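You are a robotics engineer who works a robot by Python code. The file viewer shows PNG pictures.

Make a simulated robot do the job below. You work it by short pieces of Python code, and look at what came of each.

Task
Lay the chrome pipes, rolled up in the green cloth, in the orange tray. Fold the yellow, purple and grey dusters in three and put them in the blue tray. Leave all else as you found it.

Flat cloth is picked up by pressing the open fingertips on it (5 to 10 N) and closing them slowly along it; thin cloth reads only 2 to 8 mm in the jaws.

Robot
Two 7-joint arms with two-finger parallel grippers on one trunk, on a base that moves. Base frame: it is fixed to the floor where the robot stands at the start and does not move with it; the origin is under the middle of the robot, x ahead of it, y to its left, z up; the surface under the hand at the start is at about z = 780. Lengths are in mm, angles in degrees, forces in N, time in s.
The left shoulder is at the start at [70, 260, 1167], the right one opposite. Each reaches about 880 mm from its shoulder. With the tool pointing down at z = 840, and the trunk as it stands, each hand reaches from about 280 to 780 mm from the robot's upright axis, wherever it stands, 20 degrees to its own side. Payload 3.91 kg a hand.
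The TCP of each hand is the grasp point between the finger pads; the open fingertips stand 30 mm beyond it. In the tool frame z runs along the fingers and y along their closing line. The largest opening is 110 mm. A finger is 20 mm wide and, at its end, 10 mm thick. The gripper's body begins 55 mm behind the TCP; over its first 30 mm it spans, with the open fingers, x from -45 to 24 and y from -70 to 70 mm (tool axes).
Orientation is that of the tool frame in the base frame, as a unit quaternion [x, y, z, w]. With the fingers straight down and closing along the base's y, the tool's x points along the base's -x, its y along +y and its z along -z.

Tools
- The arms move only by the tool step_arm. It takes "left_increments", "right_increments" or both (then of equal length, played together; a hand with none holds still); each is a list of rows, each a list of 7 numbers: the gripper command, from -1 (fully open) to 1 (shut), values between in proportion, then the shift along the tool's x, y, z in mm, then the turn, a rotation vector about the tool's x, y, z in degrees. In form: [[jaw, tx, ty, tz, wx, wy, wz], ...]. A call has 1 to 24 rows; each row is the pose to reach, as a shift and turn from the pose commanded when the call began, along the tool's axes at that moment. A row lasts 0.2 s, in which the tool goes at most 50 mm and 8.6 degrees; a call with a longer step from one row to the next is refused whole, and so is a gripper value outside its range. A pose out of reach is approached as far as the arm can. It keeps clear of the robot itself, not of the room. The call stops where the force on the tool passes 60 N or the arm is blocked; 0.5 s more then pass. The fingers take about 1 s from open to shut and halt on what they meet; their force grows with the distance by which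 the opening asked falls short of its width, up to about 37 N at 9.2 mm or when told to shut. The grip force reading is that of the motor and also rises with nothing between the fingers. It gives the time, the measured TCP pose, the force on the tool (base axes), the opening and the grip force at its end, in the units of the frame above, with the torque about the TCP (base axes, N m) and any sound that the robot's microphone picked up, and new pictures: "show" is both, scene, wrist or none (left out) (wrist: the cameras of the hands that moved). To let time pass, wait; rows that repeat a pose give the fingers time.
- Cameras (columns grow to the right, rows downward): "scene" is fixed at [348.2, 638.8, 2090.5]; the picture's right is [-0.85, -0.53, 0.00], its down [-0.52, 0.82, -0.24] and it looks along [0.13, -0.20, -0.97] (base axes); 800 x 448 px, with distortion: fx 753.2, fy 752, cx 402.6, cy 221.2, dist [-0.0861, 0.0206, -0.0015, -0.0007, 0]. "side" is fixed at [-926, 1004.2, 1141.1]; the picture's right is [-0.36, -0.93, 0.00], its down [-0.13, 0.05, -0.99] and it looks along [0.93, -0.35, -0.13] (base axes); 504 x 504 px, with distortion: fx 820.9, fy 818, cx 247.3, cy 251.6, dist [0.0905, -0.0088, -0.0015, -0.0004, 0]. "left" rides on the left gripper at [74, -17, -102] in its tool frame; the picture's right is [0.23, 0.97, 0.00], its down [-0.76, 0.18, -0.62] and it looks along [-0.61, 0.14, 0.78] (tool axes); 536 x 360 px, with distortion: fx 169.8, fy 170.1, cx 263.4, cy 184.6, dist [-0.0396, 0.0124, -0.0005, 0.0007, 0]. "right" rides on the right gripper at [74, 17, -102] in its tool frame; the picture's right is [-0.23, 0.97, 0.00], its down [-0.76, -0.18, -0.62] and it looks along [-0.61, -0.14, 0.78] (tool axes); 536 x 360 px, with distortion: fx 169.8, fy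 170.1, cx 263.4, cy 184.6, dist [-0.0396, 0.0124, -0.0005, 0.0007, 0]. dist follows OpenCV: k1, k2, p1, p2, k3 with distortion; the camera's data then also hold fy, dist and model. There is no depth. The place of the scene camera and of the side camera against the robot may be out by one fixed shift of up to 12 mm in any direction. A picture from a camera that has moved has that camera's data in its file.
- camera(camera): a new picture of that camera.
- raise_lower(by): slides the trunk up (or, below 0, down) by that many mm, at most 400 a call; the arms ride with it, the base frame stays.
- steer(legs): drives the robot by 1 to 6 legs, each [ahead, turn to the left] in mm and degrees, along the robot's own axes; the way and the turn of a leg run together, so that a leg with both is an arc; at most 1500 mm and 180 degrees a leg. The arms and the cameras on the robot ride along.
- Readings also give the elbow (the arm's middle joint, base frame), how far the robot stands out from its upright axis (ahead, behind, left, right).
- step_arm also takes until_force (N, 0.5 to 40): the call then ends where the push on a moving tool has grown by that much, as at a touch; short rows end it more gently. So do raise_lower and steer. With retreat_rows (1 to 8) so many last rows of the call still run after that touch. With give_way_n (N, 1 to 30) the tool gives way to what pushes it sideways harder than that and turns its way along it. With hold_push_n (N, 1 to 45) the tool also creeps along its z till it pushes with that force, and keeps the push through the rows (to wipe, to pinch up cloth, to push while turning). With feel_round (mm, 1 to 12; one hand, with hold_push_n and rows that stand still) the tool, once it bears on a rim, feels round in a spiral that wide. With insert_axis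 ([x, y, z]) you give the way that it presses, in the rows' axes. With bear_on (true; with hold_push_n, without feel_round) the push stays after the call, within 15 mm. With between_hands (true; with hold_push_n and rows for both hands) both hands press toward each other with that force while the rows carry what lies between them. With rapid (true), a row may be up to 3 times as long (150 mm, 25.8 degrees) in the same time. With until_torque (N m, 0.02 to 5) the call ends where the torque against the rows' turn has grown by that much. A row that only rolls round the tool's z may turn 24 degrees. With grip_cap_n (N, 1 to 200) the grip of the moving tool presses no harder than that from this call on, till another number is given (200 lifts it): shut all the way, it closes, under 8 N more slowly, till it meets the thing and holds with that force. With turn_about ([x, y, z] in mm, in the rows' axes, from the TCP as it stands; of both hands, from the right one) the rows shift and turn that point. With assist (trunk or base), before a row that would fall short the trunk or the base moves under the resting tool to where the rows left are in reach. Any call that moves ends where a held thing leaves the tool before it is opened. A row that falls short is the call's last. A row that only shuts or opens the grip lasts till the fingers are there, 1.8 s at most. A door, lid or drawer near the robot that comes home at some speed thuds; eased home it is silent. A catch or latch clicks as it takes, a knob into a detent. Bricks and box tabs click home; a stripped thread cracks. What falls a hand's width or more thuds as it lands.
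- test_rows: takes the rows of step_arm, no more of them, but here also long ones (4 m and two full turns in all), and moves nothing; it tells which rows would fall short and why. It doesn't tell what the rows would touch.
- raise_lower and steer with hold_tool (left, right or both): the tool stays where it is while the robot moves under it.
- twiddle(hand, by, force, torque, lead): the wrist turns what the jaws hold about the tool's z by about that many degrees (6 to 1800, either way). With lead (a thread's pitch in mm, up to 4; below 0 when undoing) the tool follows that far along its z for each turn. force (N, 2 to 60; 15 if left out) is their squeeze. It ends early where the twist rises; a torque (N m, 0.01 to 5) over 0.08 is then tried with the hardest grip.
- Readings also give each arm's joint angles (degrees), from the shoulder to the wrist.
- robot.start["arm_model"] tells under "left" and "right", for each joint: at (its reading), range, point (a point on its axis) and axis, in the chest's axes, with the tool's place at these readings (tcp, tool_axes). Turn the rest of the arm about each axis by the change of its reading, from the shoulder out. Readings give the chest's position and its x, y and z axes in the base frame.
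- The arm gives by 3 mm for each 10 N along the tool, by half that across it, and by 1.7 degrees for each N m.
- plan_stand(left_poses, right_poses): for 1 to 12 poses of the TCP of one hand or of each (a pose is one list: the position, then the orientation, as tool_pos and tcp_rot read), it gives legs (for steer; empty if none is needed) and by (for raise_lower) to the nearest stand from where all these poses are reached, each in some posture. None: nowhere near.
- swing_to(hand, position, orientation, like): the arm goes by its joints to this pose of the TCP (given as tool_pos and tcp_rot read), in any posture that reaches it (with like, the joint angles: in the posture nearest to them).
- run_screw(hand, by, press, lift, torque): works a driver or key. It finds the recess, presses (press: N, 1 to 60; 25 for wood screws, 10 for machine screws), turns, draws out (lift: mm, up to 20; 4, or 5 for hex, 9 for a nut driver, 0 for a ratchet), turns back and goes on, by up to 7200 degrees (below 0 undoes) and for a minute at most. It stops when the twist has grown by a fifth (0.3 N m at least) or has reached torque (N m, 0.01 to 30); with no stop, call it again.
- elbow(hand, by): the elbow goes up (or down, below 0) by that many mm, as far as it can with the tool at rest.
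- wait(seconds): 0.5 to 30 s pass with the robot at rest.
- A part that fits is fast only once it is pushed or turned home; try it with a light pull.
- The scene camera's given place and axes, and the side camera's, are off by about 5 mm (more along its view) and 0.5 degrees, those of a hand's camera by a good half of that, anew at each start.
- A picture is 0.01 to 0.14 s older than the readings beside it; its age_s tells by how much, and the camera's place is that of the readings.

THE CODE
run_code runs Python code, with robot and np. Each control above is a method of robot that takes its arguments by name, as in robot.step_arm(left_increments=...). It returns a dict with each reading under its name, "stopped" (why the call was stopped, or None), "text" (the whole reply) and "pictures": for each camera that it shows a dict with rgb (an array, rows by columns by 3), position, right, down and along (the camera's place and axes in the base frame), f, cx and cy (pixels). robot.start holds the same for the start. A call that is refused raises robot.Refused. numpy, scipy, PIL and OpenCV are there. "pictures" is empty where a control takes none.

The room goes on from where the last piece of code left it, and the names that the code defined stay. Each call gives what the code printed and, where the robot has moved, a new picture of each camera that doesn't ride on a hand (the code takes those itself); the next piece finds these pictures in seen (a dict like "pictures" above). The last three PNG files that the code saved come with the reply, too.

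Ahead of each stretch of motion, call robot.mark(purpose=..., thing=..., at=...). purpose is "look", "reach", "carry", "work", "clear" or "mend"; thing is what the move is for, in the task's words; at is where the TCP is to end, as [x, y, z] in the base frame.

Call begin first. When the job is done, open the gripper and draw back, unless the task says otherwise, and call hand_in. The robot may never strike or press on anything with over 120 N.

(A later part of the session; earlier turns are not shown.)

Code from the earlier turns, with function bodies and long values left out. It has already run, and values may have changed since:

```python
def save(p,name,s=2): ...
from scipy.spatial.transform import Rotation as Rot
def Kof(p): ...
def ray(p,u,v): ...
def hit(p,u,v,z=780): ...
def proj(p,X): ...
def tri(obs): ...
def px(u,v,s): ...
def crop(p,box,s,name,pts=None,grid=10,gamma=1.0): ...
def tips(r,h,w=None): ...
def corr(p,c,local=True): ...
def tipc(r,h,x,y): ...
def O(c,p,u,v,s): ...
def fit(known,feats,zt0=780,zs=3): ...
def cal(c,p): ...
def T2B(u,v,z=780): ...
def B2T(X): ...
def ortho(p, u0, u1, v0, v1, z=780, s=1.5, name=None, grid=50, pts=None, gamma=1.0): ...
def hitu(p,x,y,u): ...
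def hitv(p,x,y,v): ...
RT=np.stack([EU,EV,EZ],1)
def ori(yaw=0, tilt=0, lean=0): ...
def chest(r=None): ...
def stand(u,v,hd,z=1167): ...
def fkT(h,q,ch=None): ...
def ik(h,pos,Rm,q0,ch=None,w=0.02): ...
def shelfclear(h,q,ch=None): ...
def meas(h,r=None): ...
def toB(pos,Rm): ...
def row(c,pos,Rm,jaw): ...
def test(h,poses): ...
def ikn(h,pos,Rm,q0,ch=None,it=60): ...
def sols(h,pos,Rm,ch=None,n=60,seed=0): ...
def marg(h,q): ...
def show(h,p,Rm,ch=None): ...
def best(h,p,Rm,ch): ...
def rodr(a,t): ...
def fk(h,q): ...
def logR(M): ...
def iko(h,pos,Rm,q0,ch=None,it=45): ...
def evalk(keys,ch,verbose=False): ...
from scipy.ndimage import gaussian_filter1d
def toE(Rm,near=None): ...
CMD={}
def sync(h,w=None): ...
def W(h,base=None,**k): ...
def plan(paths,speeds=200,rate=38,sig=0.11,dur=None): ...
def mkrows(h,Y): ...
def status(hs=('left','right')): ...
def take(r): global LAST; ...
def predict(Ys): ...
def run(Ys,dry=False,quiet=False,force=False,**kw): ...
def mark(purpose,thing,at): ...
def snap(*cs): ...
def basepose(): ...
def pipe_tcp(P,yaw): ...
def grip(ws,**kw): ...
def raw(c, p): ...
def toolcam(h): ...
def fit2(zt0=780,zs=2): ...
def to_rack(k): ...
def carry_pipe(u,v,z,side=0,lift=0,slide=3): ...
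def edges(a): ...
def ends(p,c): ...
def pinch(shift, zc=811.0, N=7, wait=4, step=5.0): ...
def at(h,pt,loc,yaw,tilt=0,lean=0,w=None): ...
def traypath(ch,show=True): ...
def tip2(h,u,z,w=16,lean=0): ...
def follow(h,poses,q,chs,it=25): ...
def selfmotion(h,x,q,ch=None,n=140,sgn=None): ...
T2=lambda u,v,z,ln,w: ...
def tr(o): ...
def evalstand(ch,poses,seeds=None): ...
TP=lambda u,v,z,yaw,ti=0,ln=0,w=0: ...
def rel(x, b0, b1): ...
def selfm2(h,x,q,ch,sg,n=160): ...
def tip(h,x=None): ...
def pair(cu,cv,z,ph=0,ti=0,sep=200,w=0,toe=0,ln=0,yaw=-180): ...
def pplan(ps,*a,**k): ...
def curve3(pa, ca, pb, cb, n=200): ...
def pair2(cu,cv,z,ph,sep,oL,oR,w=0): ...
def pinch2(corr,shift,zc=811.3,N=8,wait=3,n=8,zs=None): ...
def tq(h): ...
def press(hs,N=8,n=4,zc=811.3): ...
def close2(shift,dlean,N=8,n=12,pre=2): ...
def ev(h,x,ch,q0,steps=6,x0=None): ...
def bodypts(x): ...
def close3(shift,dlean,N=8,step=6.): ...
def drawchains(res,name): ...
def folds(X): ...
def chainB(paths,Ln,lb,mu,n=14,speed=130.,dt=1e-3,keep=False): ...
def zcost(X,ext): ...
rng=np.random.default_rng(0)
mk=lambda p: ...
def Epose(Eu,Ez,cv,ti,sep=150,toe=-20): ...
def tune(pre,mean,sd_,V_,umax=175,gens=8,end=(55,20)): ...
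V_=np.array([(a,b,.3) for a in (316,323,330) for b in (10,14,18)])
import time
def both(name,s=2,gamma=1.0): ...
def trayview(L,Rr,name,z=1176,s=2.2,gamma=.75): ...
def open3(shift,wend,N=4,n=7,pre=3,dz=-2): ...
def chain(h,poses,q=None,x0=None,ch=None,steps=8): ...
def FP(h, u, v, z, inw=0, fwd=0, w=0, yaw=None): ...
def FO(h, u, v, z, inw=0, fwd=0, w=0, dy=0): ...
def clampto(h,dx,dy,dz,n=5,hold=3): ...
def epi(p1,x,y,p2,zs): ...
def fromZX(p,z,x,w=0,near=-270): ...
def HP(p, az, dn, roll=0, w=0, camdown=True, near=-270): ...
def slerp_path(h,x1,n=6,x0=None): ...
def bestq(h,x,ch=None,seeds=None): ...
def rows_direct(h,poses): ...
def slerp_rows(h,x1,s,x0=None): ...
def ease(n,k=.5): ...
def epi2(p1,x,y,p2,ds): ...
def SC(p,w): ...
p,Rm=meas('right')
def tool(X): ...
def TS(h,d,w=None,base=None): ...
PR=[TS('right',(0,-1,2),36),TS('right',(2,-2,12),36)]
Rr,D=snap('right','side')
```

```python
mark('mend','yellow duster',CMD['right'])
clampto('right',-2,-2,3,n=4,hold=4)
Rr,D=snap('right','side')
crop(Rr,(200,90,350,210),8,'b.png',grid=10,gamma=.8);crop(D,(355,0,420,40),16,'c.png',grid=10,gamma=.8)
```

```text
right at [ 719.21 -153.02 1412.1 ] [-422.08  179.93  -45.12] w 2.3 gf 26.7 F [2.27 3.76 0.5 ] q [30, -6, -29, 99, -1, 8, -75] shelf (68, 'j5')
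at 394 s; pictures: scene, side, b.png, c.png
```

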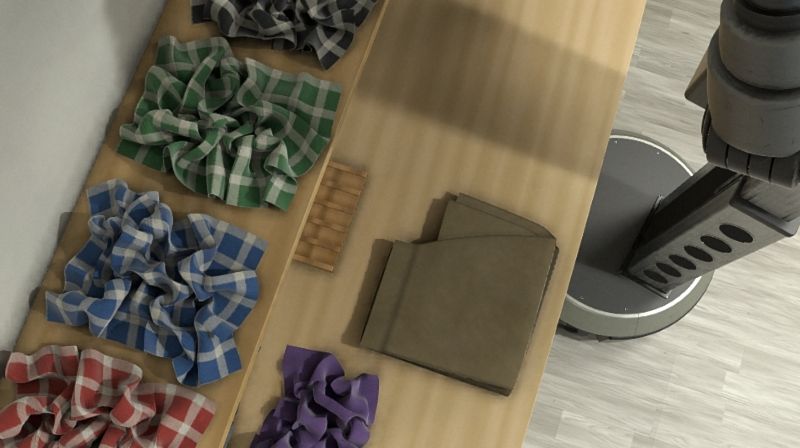

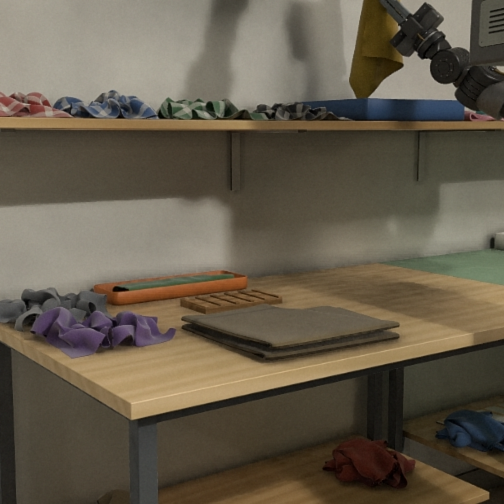

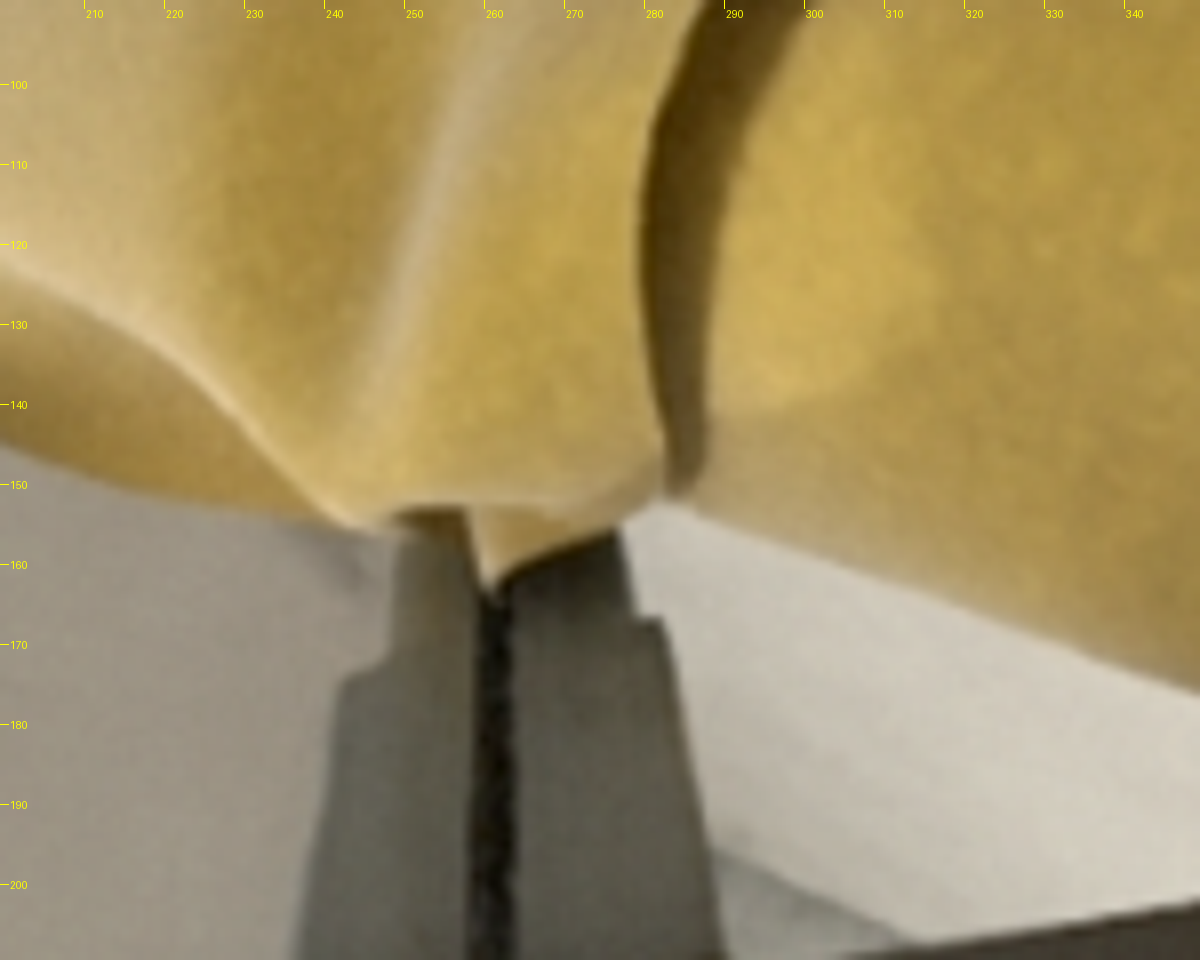

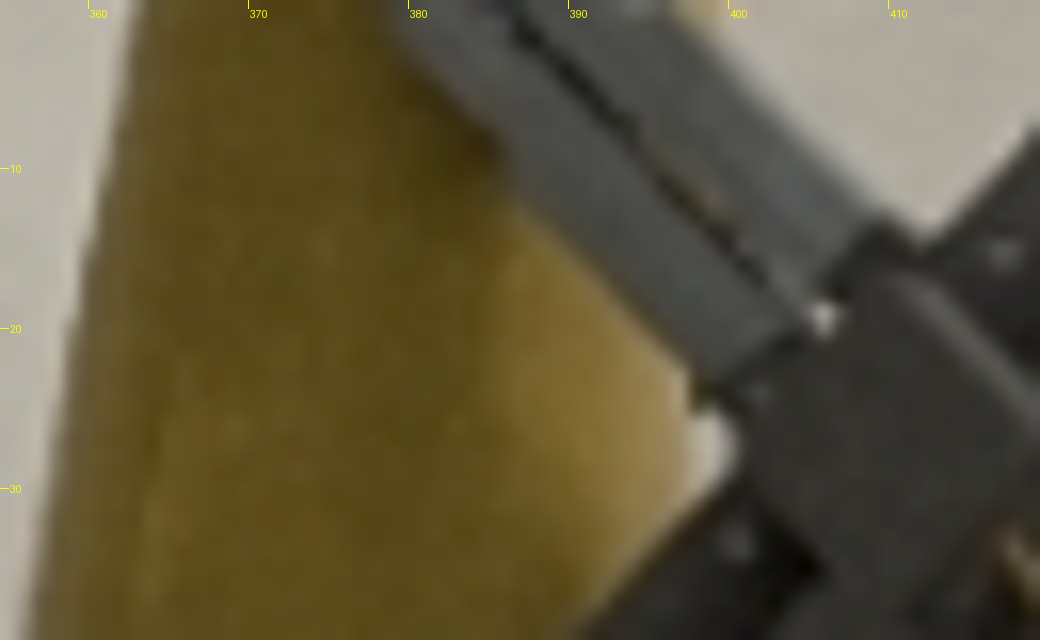

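```python
def spline_rows(h,keys,ts,n,sig=.12):
    # keys: poses; rotation by slerp between keys, tip position linear, then smoothed
    from scipy.spatial.transform import Slerp
    K=[CMD[h]]+list(keys);T=np.r_[0,ts];pad=1.5*sig
    tt=np.linspace(-pad,T[-1]+pad,n*20+1);tc=np.clip(tt,0,T[-1])
    Rs=Slerp(T,Rot.from_matrix([ori(*k[3:6]) for k in K]))(tc);Q=Rs.as_quat()
    for i in range(1,len(Q)):
        if Q[i]@Q[i-1]<0:Q[i]*=-1
    Pp=np.stack([np.interp(tc,T,[tip(h,k)[j] for k in K]) for j in range(3)],1);w=np.interp(tc,T,[k[6] for k in K])
    sg=sig/(tt[1]-tt[0]);Q=gaussian_filter1d(Q,sg,axis=0,mode='nearest');Pp=gaussian_filter1d(Pp,sg,axis=0,mode='nearest')
    out=[];near=CMD[h][3]
    for i in range(20,len(tt),20):
        R=Rot.from_quat(Q[i]).as_matrix();e=toE(R,near);near=e[0];out.append(np.r_[Pp[i]-30*R[:,2],e,w[i]])
    out[-1]=np.array(K[-1],float);return np.array(out)
def splan(paths,speed=180,rate=38,sig=.12,dur=None):
    hs=list(paths);n=len(paths[hs[0]]);sp=np.broadcast_to(speed,(n,));ts=[];t=0
    for i in range(n):
        d=.02
        for h in hs:
            a=CMD[h] if i==0 else paths[h][i-1];b=paths[h][i]
            d=max(d,np.linalg.norm(b[:3]-a[:3])/sp[i],np.degrees(np.linalg.norm(logR(ori(*a[3:6]).T@ori(*b[3:6]))))/rate)
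        if dur is not None and dur[i]: d=max(d,dur[i])
        t+=d;ts.append(t)
    N=int(np.ceil((t+3*sig)/.2));return {h:spline_rows(h,paths[h],np.array(ts),N,sig) for h in hs}
RE=TP(745,-322,1575,-172,-50,-10)
LE=FO('left',762,-118,1575,12,42)
sl=slerp_path('left',LE,3);sr=slerp_path('right',RE,3)
def movetip(h,x,p):
    x=x.copy();x[:3]=np.array(p,float)-30*ori(*x[3:6])[:,2];return x
PL=[movetip('left',sl[0],(755,-150,1628)),movetip('left',sl[1],(757,-128,1600)),LE]
PR=[movetip('right',sr[0],(680,-195,1455)),movetip('right',sr[1],(685,-280,1505)),RE]
for x in PR: print(ori(*x[3:6]).T.round(2).tolist())
chain('left',PL,steps=1);chain('right',PR,steps=1)
Ys=splan({'left':PL,'right':PR},150,36)
print([round(np.linalg.norm(tip('left',a)-tip('right',b))) for a,b in zip(Ys['left'],Ys['right'])])
run(Ys,dry=True)
```

```text
[[0.45, -0.78, 0.43], [0.47, -0.2, -0.86], [0.76, 0.59, 0.28]]
[[0.52, -0.46, 0.72], [0.28, -0.7, -0.66], [0.8, 0.55, -0.24]]
[[0.66, -0.04, 0.75], [0.14, -0.98, -0.17], [0.74, 0.22, -0.63]]
   left [ 755. -150. 1628.] [-337.   52.  -43.] m 16 16 q [154, -3, -118, 81, -68, 4, -132] elb [ 415.   98. 1757.] shelf (412, 'body')
   left [ 757. -128. 1600.] [-303.   20.  -49.] m 18 18 q [152, 1, -119, 81, -66, 14, -114] elb [ 430.  123. 1754.] shelf (395, 'body')
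   left [ 762. -118. 1575.] [-270.  -12.  -42.] m 21 21 q [149, 6, -118, 79, -63, 21, -96] elb [ 456.  153. 1743.] shelf (382, 'body')
   right [ 680. -195. 1455.] [-473. -123.  -59.] m 19 19 q [46, 24, -34, 125, -20, -29, -55] elb [ 373. -517. 1198.] shelf (157, 'body')
   right [ 685. -280. 1505.] [-518.  -72.  -41.] m 24 24 q [97, 47, -63, 120, -48, -16, -22] elb [ 352. -633. 1476.] shelf (266, 'body')
   right [ 745. -322. 1575.] [-172.  -50.  -10.] m 29 29 q [140, 27, -107, 86, -55, 14, -34] elb [ 337. -514. 1687.] shelf (388, 'body')
[212, 206, 201, 197, 194, 193, 188, 184, 182, 183, 188, 190, 189, 189, 191, 197, 202, 205]
 predict left 18 rows; shelf (382, 'body') (382, 'body') margin 16 end q [ 149.    6. -118.   79.  -63.   21.  -96.]
 predict right 18 rows; shelf (76, 'j5') (76, 'j5') margin 18 end q [ 140.   27. -107.   86.  -55.   14.  -34.]
  every row is in reach
at 395 s; pictures: scene, side
```

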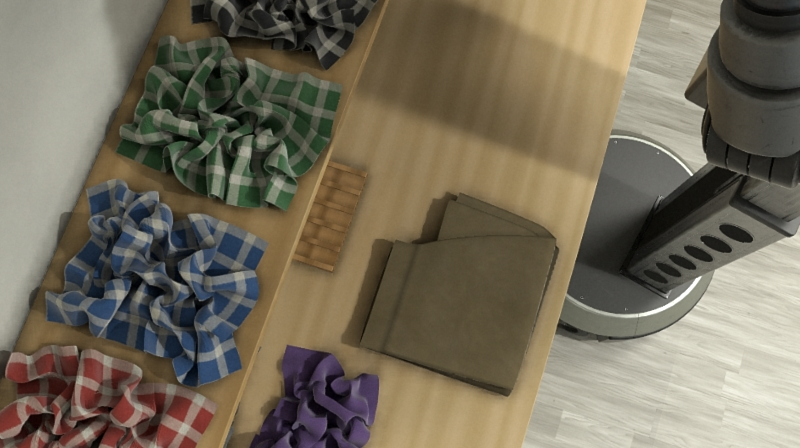

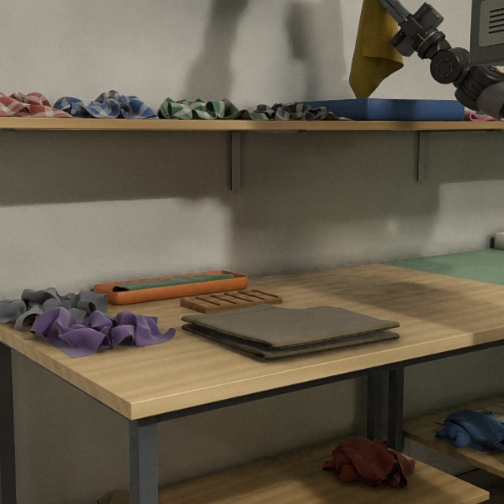

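```python
RE=FO('right',755,-322,1575,35,42)
sr=slerp_path('right',RE,3)
PR=[movetip('right',sr[0],(682,-195,1455)),movetip('right',sr[1],(690,-280,1505)),RE]
for x in PR: print(ori(*x[3:6]).T.round(2).tolist())
chain('right',PR,steps=1)
Ys=splan({'left':PL,'right':PR},140,34)
print([round(np.linalg.norm(tip('left',a)-tip('right',b))) for a,b in zip(Ys['left'],Ys['right'])])
run(Ys,dry=True)
for inw in (15,25,35):
    for u in (925,945):
        x=FO('right',u,-340,1530,inw,58);print(inw,u,bestq('right',x,seeds=[[125,10,-110,50,-40,30,40]]),bestq('left',FO('left',u,-105,1530,12,55),seeds=[[125,10,-110,50,-40,30,-110]]))
```

```text
[[0.52, -0.84, -0.15], [0.17, 0.27, -0.95], [0.84, 0.47, 0.29]]
[[0.49, -0.82, -0.3], [-0.33, 0.15, -0.93], [0.81, 0.55, -0.19]]
[[0.38, -0.82, -0.43], [-0.74, -0.0, -0.67], [0.55, 0.57, -0.61]]
   right [ 682. -195. 1455.] [-392.  153.  -71.] m 16 16 q [41, 17, -32, 128, -15, -41, -32] elb [ 375. -472. 1168.] shelf (167, 'body')
   right [ 690. -280. 1505.] [-295.   57.  -69.] m 24 24 q [92, 46, -58, 120, -48, -18, 40] elb [ 359. -631. 1453.] shelf (267, 'body')
   right [ 755. -322. 1575.] [-270.   35.  -42.] m 37 37 q [132, 29, -105, 70, -47, 39, 43] elb [ 362. -534. 1649.] shelf (375, 'body')
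[211, 205, 198, 194, 192, 186, 181, 181, 185, 188, 187, 188, 194, 201, 204]
 predict left 15 rows; shelf (382, 'body') (382, 'body') margin 16 end q [ 149.    6. -118.   79.  -63.   21.  -96.]
 predict right 15 rows; shelf (79, 'j5') (79, 'j5') margin 15 end q [ 132.   29. -105.   70.  -47.   39.   44.]
  every row is in reach
15 925 (35, [119, 12, -106, 43, -43, 18, 29]) (26, [129, 7, -114, 60, -58, -1, -117])
15 945 (29, [119, 6, -115, 32, -37, 27, 32]) (27, [127, 6, -113, 53, -57, 0, -122])
25 925 (35, [117, 12, -109, 37, -35, 32, 28]) (26, [129, 7, -114, 60, -58, -1, -117])
25 945 (24, [116, 6, -122, 26, -23, 42, 38]) (27, [127, 6, -113, 53, -57, 0, -122])
35 925 (26, [115, 11, -117, 28, -19, 49, 37]) (26, [129, 7, -114, 60, -58, -1, -117])
35 945 (-99, [114, 9, -129, 26, -1, 51, 53]) (27, [127, 6, -113, 53, -57, 0, -122])
at 395 s; pictures: scene, side
```

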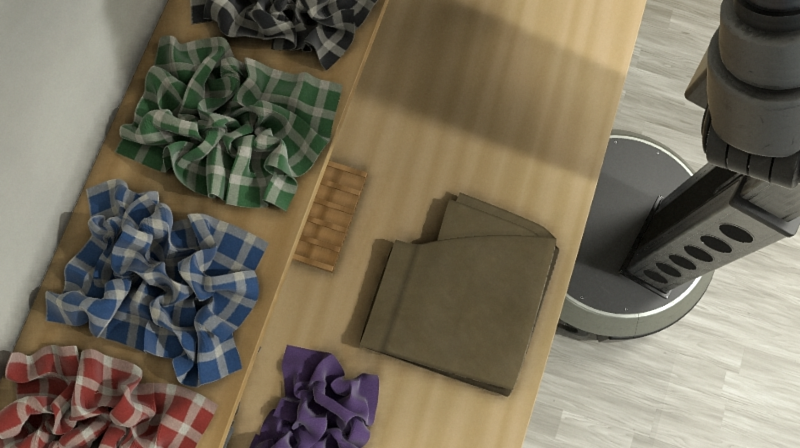

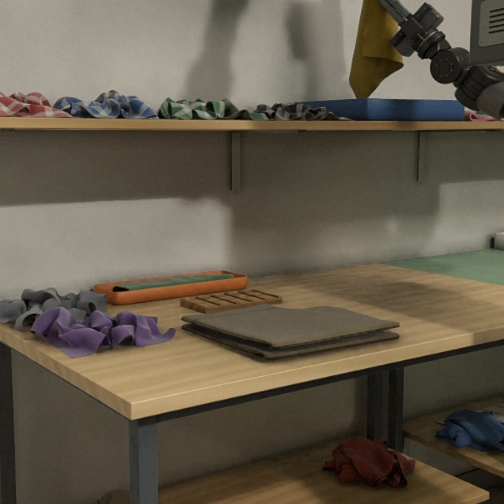

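```python
mark('mend','yellow duster',RE)
run(Ys)
time.sleep(2.5)
L,Rr=both('b.png',gamma=.8)
D,=snap('side');crop(D,(330,0,480,115),7,'c.png',grid=10,gamma=.8)
```

```text
left at [ 743.67 -113.75 1595.  ] [-270.43  -11.73  -41.87] w 1.8 gf 6.4 F [ 0.37 -2.67 -0.2 ] q [145, 7, -110, 77, -71, 17, -100] shelf (380, 'body')
right at [ 739.11 -338.44 1592.6 ] [-270.53   35.29  -41.88] w 2.3 gf 26.2 F [-1.61  3.08  0.7 ] q [119, 26, -71, 60, -77, 23, 24] shelf (375, 'body')
at 401 s; pictures: scene, side, b.png, c.png
```

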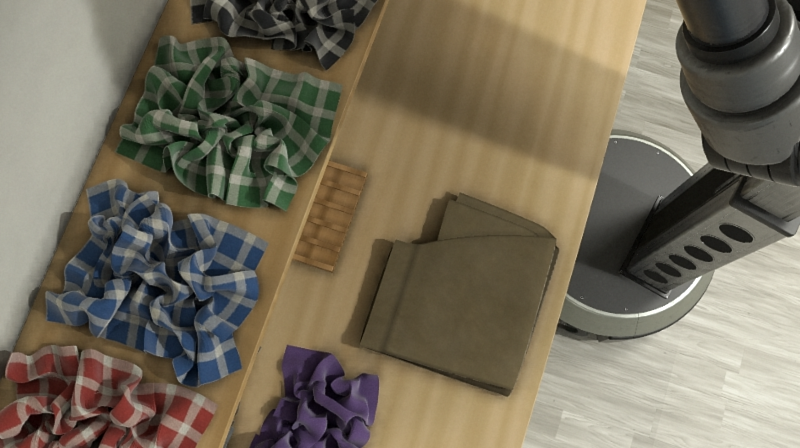

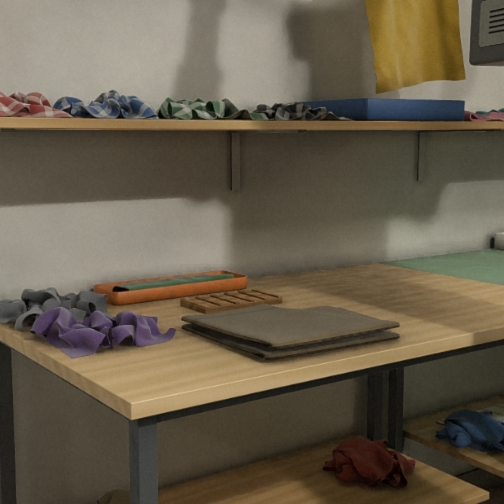

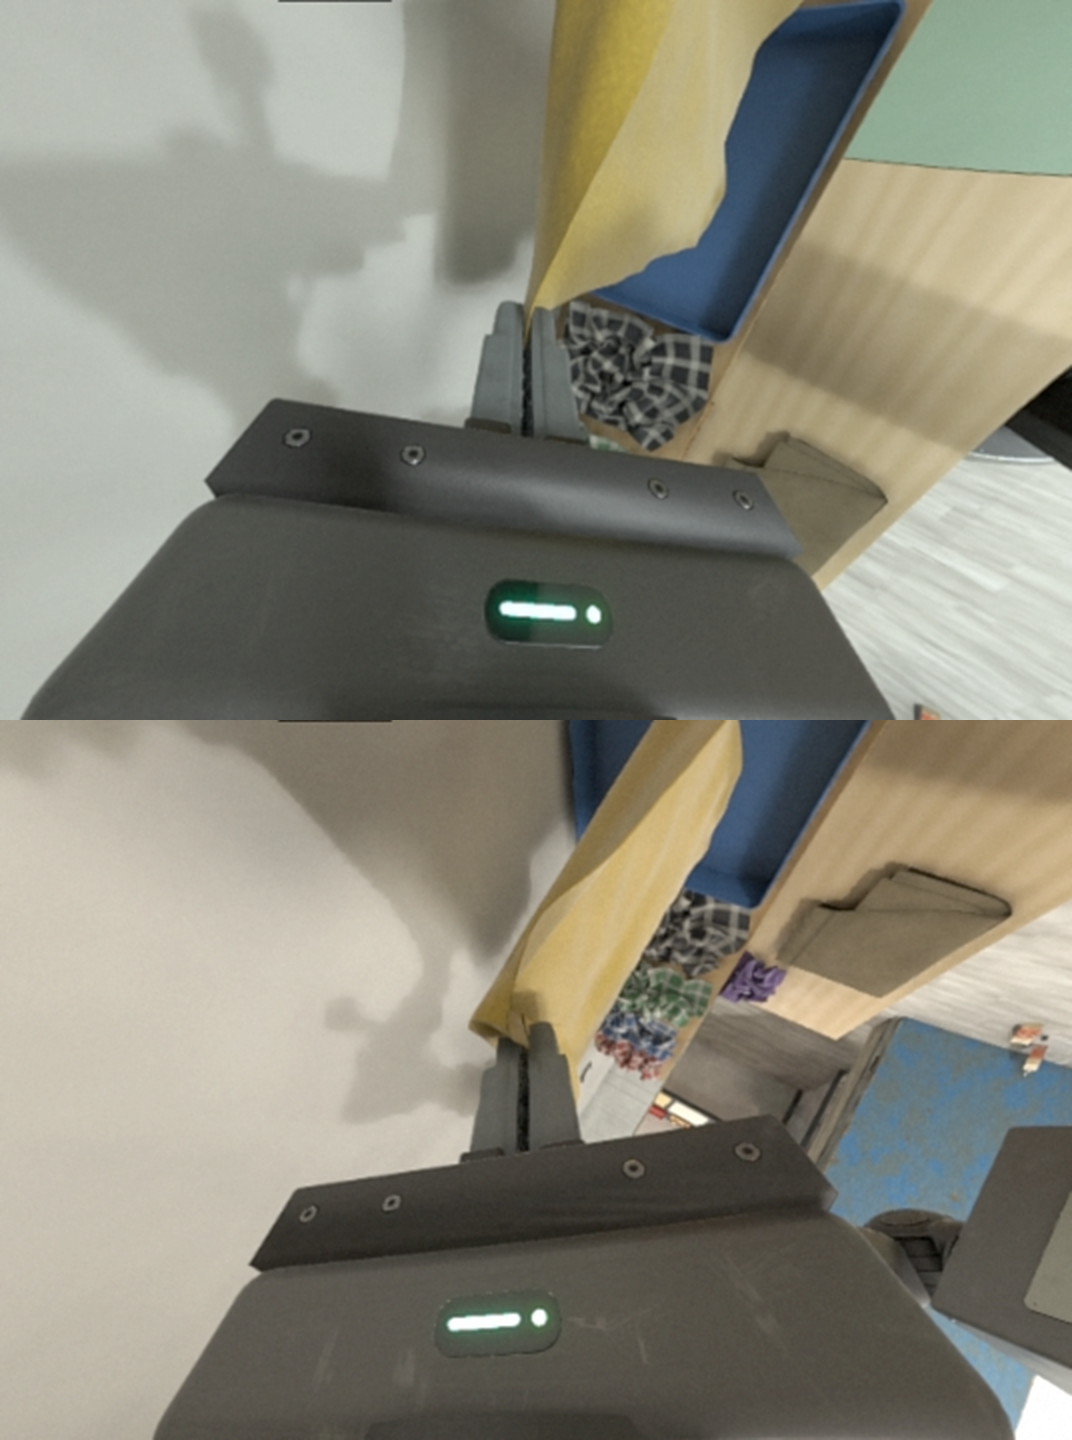

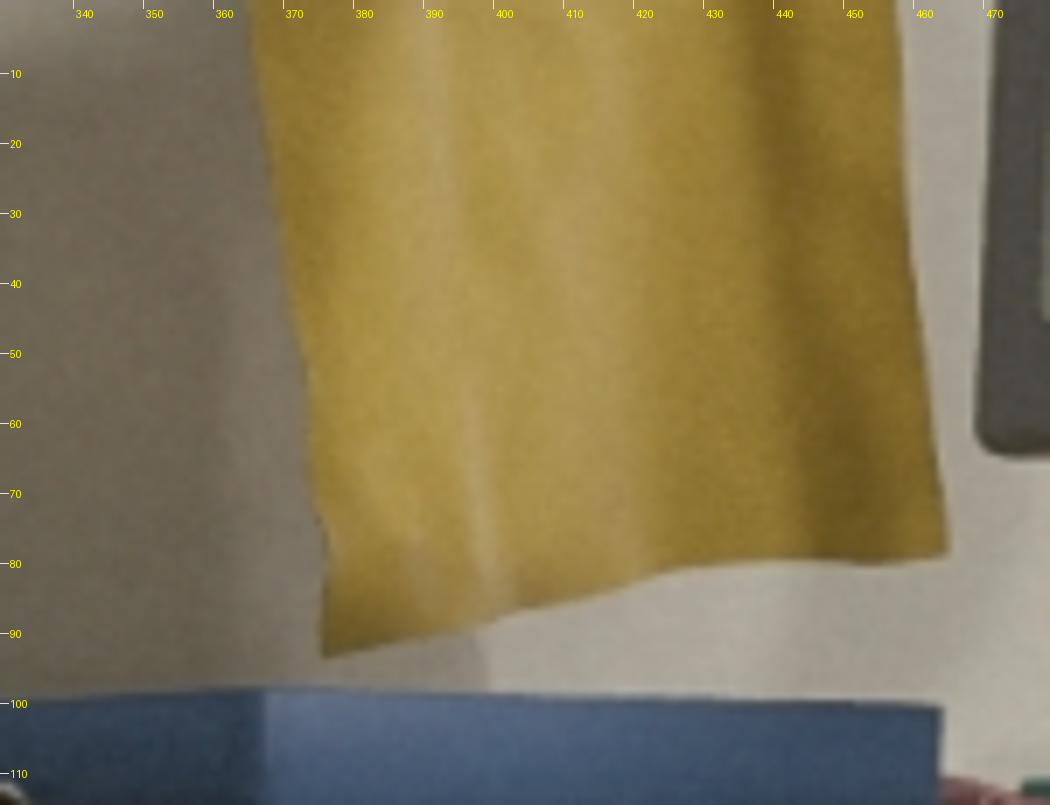

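```python
time.sleep(2)
L,Rr,D=snap('left','right','side')
crop(Rr,(210,60,350,210),8,'b.png',grid=10,gamma=.9);crop(L,(240,0,420,200),6,'a.png',grid=10,gamma=1)
crop(D,(330,0,480,115),7,'c.png',grid=10,gamma=.8)
for xy in [(375.5,93.5),(465,78.5),(365,0),(457.5,0)]:
    print(xy,[hitu(D,*xy,u).round().tolist() for u in (745,760,775)])
```

```text
(375.5, 93.5) [[745.0, -134.0, 1220.0], [760.0, -149.0, 1221.0], [775.0, -163.0, 1222.0]]
(465, 78.5) [[745.0, -432.0, 1262.0], [760.0, -450.0, 1263.0], [775.0, -467.0, 1265.0]]
(365, 0) [[745.0, -95.0, 1420.0], [760.0, -109.0, 1423.0], [775.0, -123.0, 1426.0]]
(457.5, 0) [[745.0, -392.0, 1444.0], [760.0, -410.0, 1447.0], [775.0, -427.0, 1450.0]]
at 401 s; pictures: b.png, a.png, c.png
```

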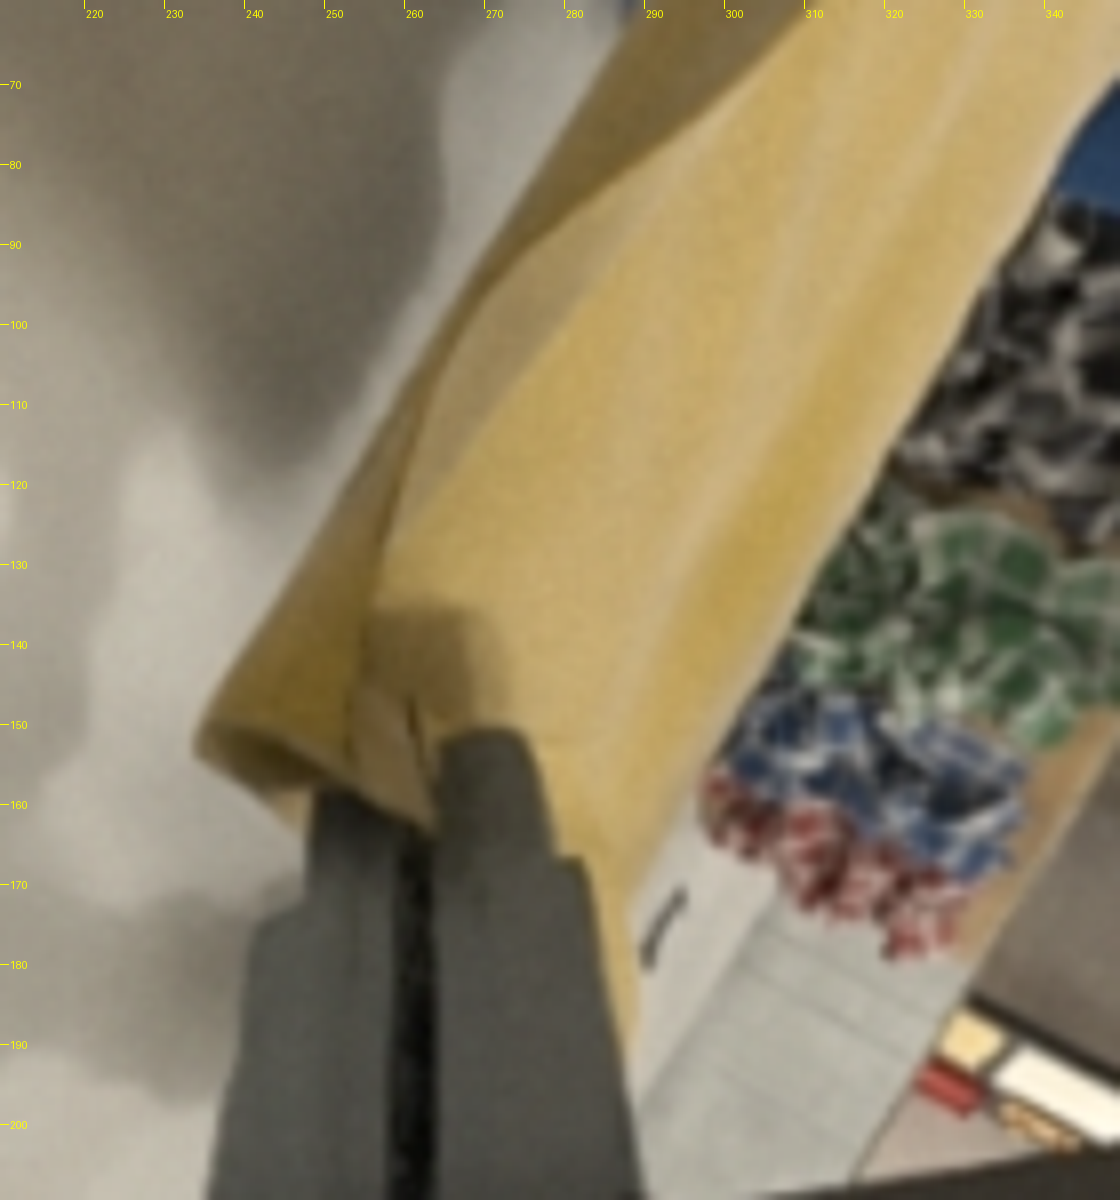

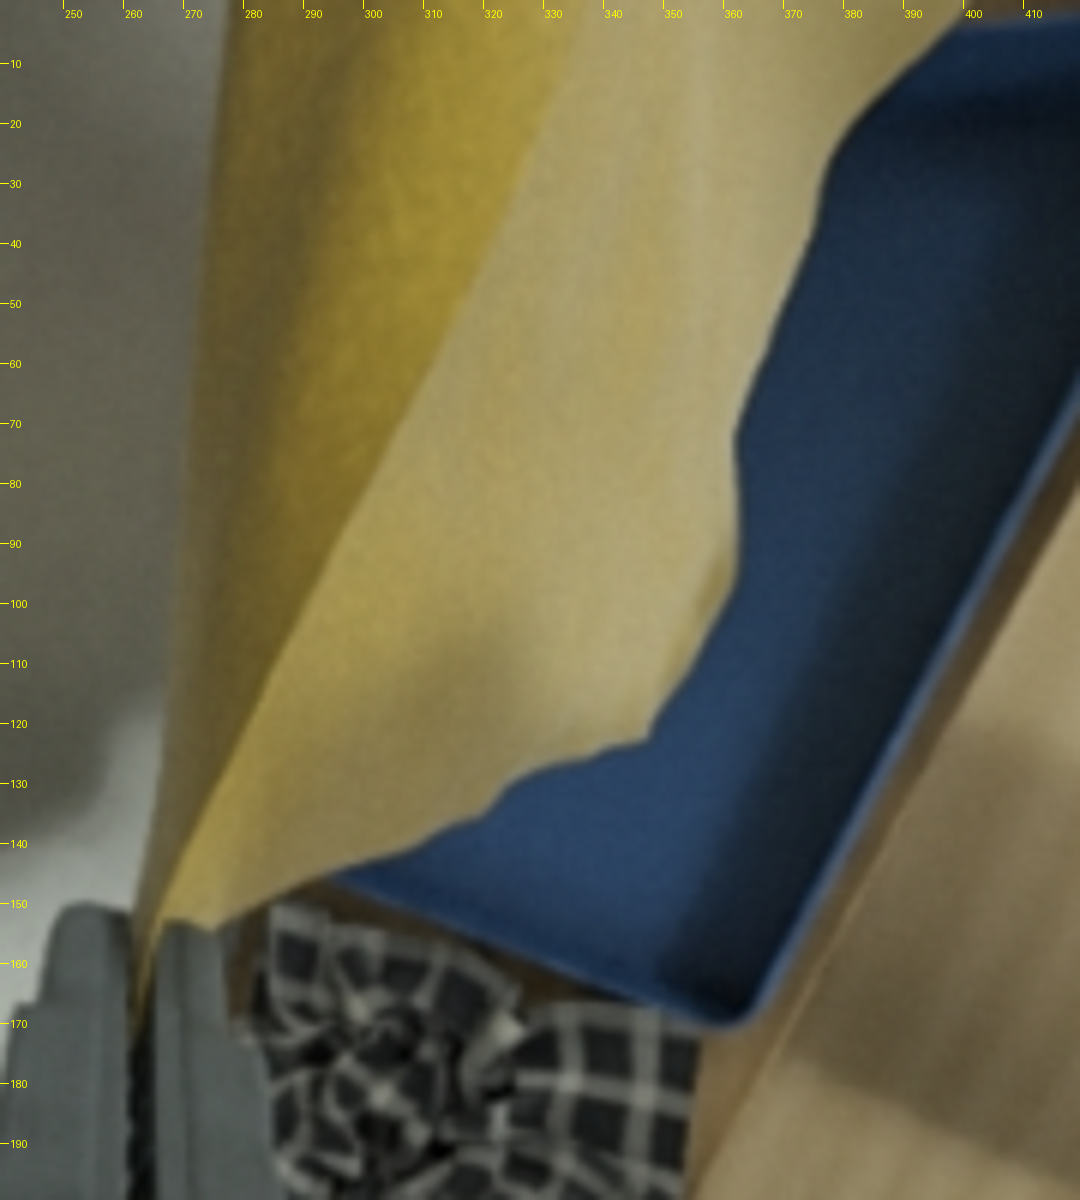

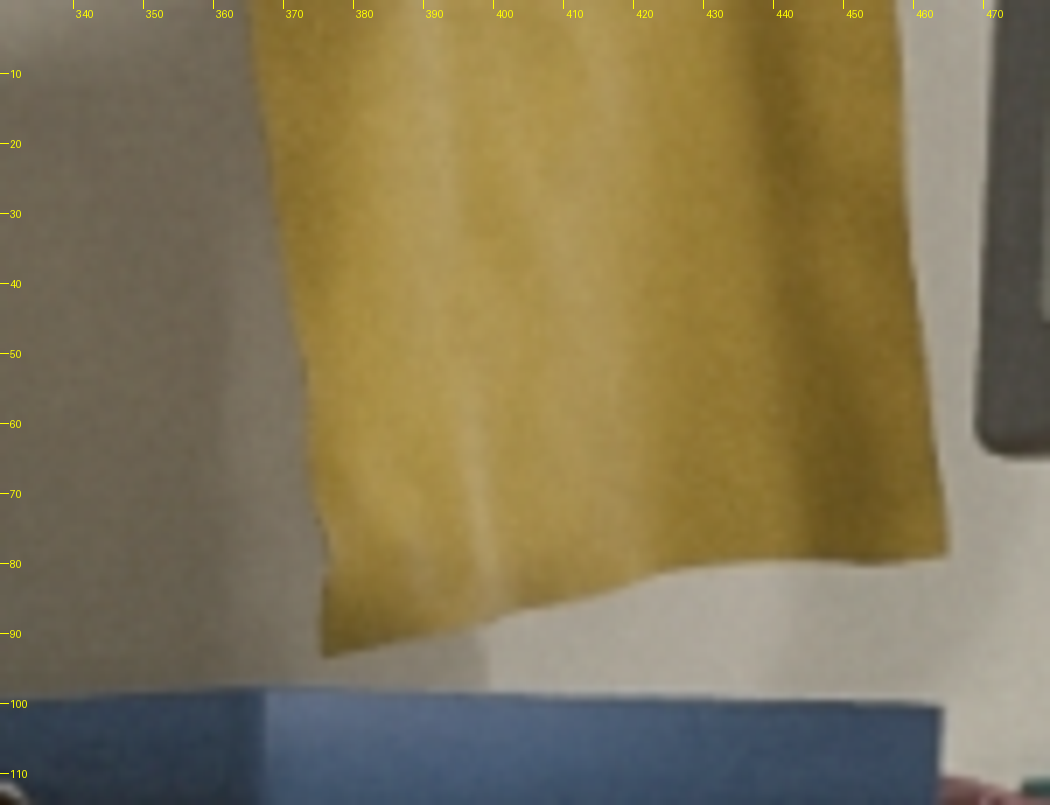

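```python
print(V_ if 'V_' in globals() else None)
old=np.array([(120,400),(143,360),(108,318),(22,239),(12,208),(75,148),(152,93),(122,80),(62,56),(60,28)],float)
VV=np.array([(322,lb,mu) for lb in (12,16,20,25,30) for mu in (.25,.6)])
t0=time.time();o,ext=chainB(np.repeat(old[None],len(VV),0),VV[:,0],VV[:,1],VV[:,2],n=13,speed=100.)
for i in range(len(VV)): print(VV[i],folds(o[-1][i]))
print(time.time()-t0)
```

```text
[[316.   10.    0.3]
 [316.   14.    0.3]
 [316.   18.    0.3]
 [323.   10.    0.3]
 [323.   14.    0.3]
 [323.   18.    0.3]
 [330.   10.    0.3]
 [330.   14.    0.3]
 [330.   18.    0.3]]
[322.    12.     0.25] (array([134.,  10., 130.,  60.]), (np.int64(5), np.int64(10)), 28)
[322.   12.    0.6] (array([133.,   9., 130.,  60.]), (np.int64(5), np.int64(10)), 28)
[322.    16.     0.25] (array([135.,  11., 131.,  60.]), (np.int64(5), np.int64(10)), 28)
[322.   16.    0.6] (array([133.,  10., 131.,  60.]), (np.int64(5), np.int64(10)), 28)
[322.    20.     0.25] (array([134.,  12., 132.,  60.]), (np.int64(5), np.int64(10)), 28)
[322.   20.    0.6] (array([133.,  10., 132.,  60.]), (np.int64(5), np.int64(10)), 28)
[322.    25.     0.25] (array([135.,  11., 128.,  60.]), (np.int64(5), np.int64(10)), 28)
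[322.   25.    0.6] (array([133.,  10., 130.,  60.]), (np.int64(5), np.int64(10)), 28)
[322.    30.     0.25] (array([134., -15.,  88.,  60.]), (np.int64(6), np.int64(11)), 28)
[322.   30.    0.6] (array([133.,  17., 130.,  60.]), (np.int64(5), np.int64(10)), 30)
0.6328554153442383
at 401 s; pictures: none, as the robot has not moved
```

```python
def tune2(L0,mean,sd_,pre,end,n,gens=10,umax=150,dL=(-12,0,12)):
    V=np.array([(L0+d,lb,mu) for d in dL for lb,mu in ((12,.3),(22,.3),(17,.7))])
    mk=lambda p:np.vstack([pre,np.reshape(p,(-1,2)),[end]]);mean=np.array(mean,float);sd_=np.array(sd_,float)
    def cost(X,Ln):
        m=Ln[:,None]*(1-np.arange(n+1)/n);ideal=np.where(m<126,126-m,np.where(m<252,m-126,378-m));e=X[:,:,0]-ideal
        return np.sqrt((e**2).mean(1))+.15*X[:,:,1].max(1)
    for gen in range(gens):
        P=mean+sd_*rng.standard_normal((36,len(mean)));P[0]=mean;P[:,0::2]=np.minimum(P[:,0::2],umax)
        paths=np.repeat(np.array([mk(p) for p in P]),len(V),0);vv=np.tile(V,(len(P),1))
        o,ext=chainB(paths,vv[:,0],vv[:,1],vv[:,2],n=n,speed=110.)
        c=cost(o[-1],vv[:,0]).reshape(len(P),-1).mean(1);el=P[np.argsort(c)[:8]];mean=el.mean(0);sd_=.5*sd_+.5*el.std(0)+.5
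    Z=mk(mean);o,ext=chainB(np.repeat(Z[None],len(V),0),V[:,0],V[:,1],V[:,2],n=n,keep=True,speed=110.);print(round(c[0],1),Z.round().tolist())
    for i in range(len(V)): print('  ',V[i],folds(o[-1][i]))
    return Z
t0=time.time()
ZR=tune2(324,[100,305,15,228,5,195,70,135,138,62,95,62,62,32],[8]*14,np.array([[135,350.]]),(54,10),13,gens=8)
print(time.time()-t0)
```

```text
7.9 [[135.0, 350.0], [101.0, 312.0], [23.0, 233.0], [-8.0, 206.0], [95.0, 148.0], [146.0, 74.0], [100.0, 51.0], [62.0, 7.0], [54.0, 10.0]]
   [312.   12.    0.3] (array([122.,   2., 122.,  54.]), (np.int64(5), np.int64(10)), 10)
   [312.   22.    0.3] (array([121.,   1., 119.,  54.]), (np.int64(5), np.int64(10)), 16)
   [312.   17.    0.7] (array([121.,   1., 121.,  54.]), (np.int64(5), np.int64(10)), 10)
   [324.   12.    0.3] (array([128.,   4., 128.,  54.]), (np.int64(5), np.int64(10)), 10)
   [324.   22.    0.3] (array([128.,   4., 128.,  54.]), (np.int64(5), np.int64(10)), 10)
   [324.   17.    0.7] (array([131.,   6., 127.,  54.]), (np.int64(5), np.int64(10)), 10)
   [336.   12.    0.3] (array([131.,   2., 131.,  54.]), (np.int64(5), np.int64(10)), 10)
   [336.   22.    0.3] (array([133.,   6., 130.,  54.]), (np.int64(5), np.int64(10)), 11)
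   [336.   17.    0.7] (array([133.,   3., 131.,  54.]), (np.int64(5), np.int64(10)), 10)
14.783343076705933
at 401 s; pictures: none, as the robot has not moved
```

```python
ZL=np.array([(135,382),(99,344),(20,265),(-6,237),(100,175),(150,100),(92,83),(38,45),(22,12)],float)
ZRr=np.array([(135,350),(101,312),(23,233),(-5,205),(90,145),(142,70),(100,52),(62,25),(54,12)],float)
for Z,L0,n in ((ZL,356,14),(ZRr,324,13)):
    V=np.array([(L0+d,lb,mu) for d in (-12,0,12) for lb,mu in ((12,.3),(22,.3))])
    o,ext=chainB(np.repeat(Z[None],len(V),0),V[:,0],V[:,1],V[:,2],n=n,speed=110.)
    print([(folds(x)[0].tolist(),[int(a) for a in folds(x)[1]]) for x in o[-1]])
N0=808;FL=1162
def LP(a,b,fwd,inwR=25,inwL=10,vL=-104,sep=198,eo=7):
    return {'left':FO('left',N0+a[0]-eo,vL,FL+a[1],inwL,fwd),'right':FO('right',N0+b[0]-eo,vL-sep,FL+b[1],inwR,fwd)}
p0=LP((130,420),(130,388),56)
mark('carry','yellow duster',p0['left'])
run(pplan([p0],110,sig=.2))
time.sleep(3)
L,Rr=both('b.png',gamma=.8)
D,=snap('side');crop(D,(290,0,440,115),7,'c.png',grid=10,gamma=.8)
```

```text
[([120.0, -3.0, 119.0, 22.0], [5, 10]), ([123.0, -0.0, 118.0, 22.0], [5, 10]), ([123.0, -4.0, 122.0, 22.0], [5, 10]), ([131.0, 5.0, 114.0, 22.0], [5, 10]), ([127.0, -5.0, 126.0, 22.0], [5, 10]), ([133.0, 2.0, 119.0, 22.0], [5, 10])]
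[([122.0, 2.0, 122.0, 54.0], [5, 10]), ([118.0, 2.0, 122.0, 54.0], [5, 10]), ([128.0, 3.0, 127.0, 54.0], [5, 10]), ([132.0, 7.0, 127.0, 54.0], [5, 10]), ([131.0, 1.0, 130.0, 54.0], [5, 10]), ([135.0, 6.0, 118.0, 54.0], [5, 10])]
left at [ 908.85  -99.86 1595.8 ] [-270.03  -10.04  -55.75] w 1.8 gf 5.9 F [ 0.42 -1.65 -0.5 ] q [133, 0, -124, 48, -56, 11, -118] shelf (359, 'body')
right at [ 908.85 -314.04 1564.5 ] [-270.13   24.91  -55.81] w 2.3 gf 26.9 F [-1.12  2.96  1.1 ] q [117, -1, -111, 16, -42, 42, 24] shelf (327, 'body')
at 405 s; pictures: scene, side, b.png, c.png
```

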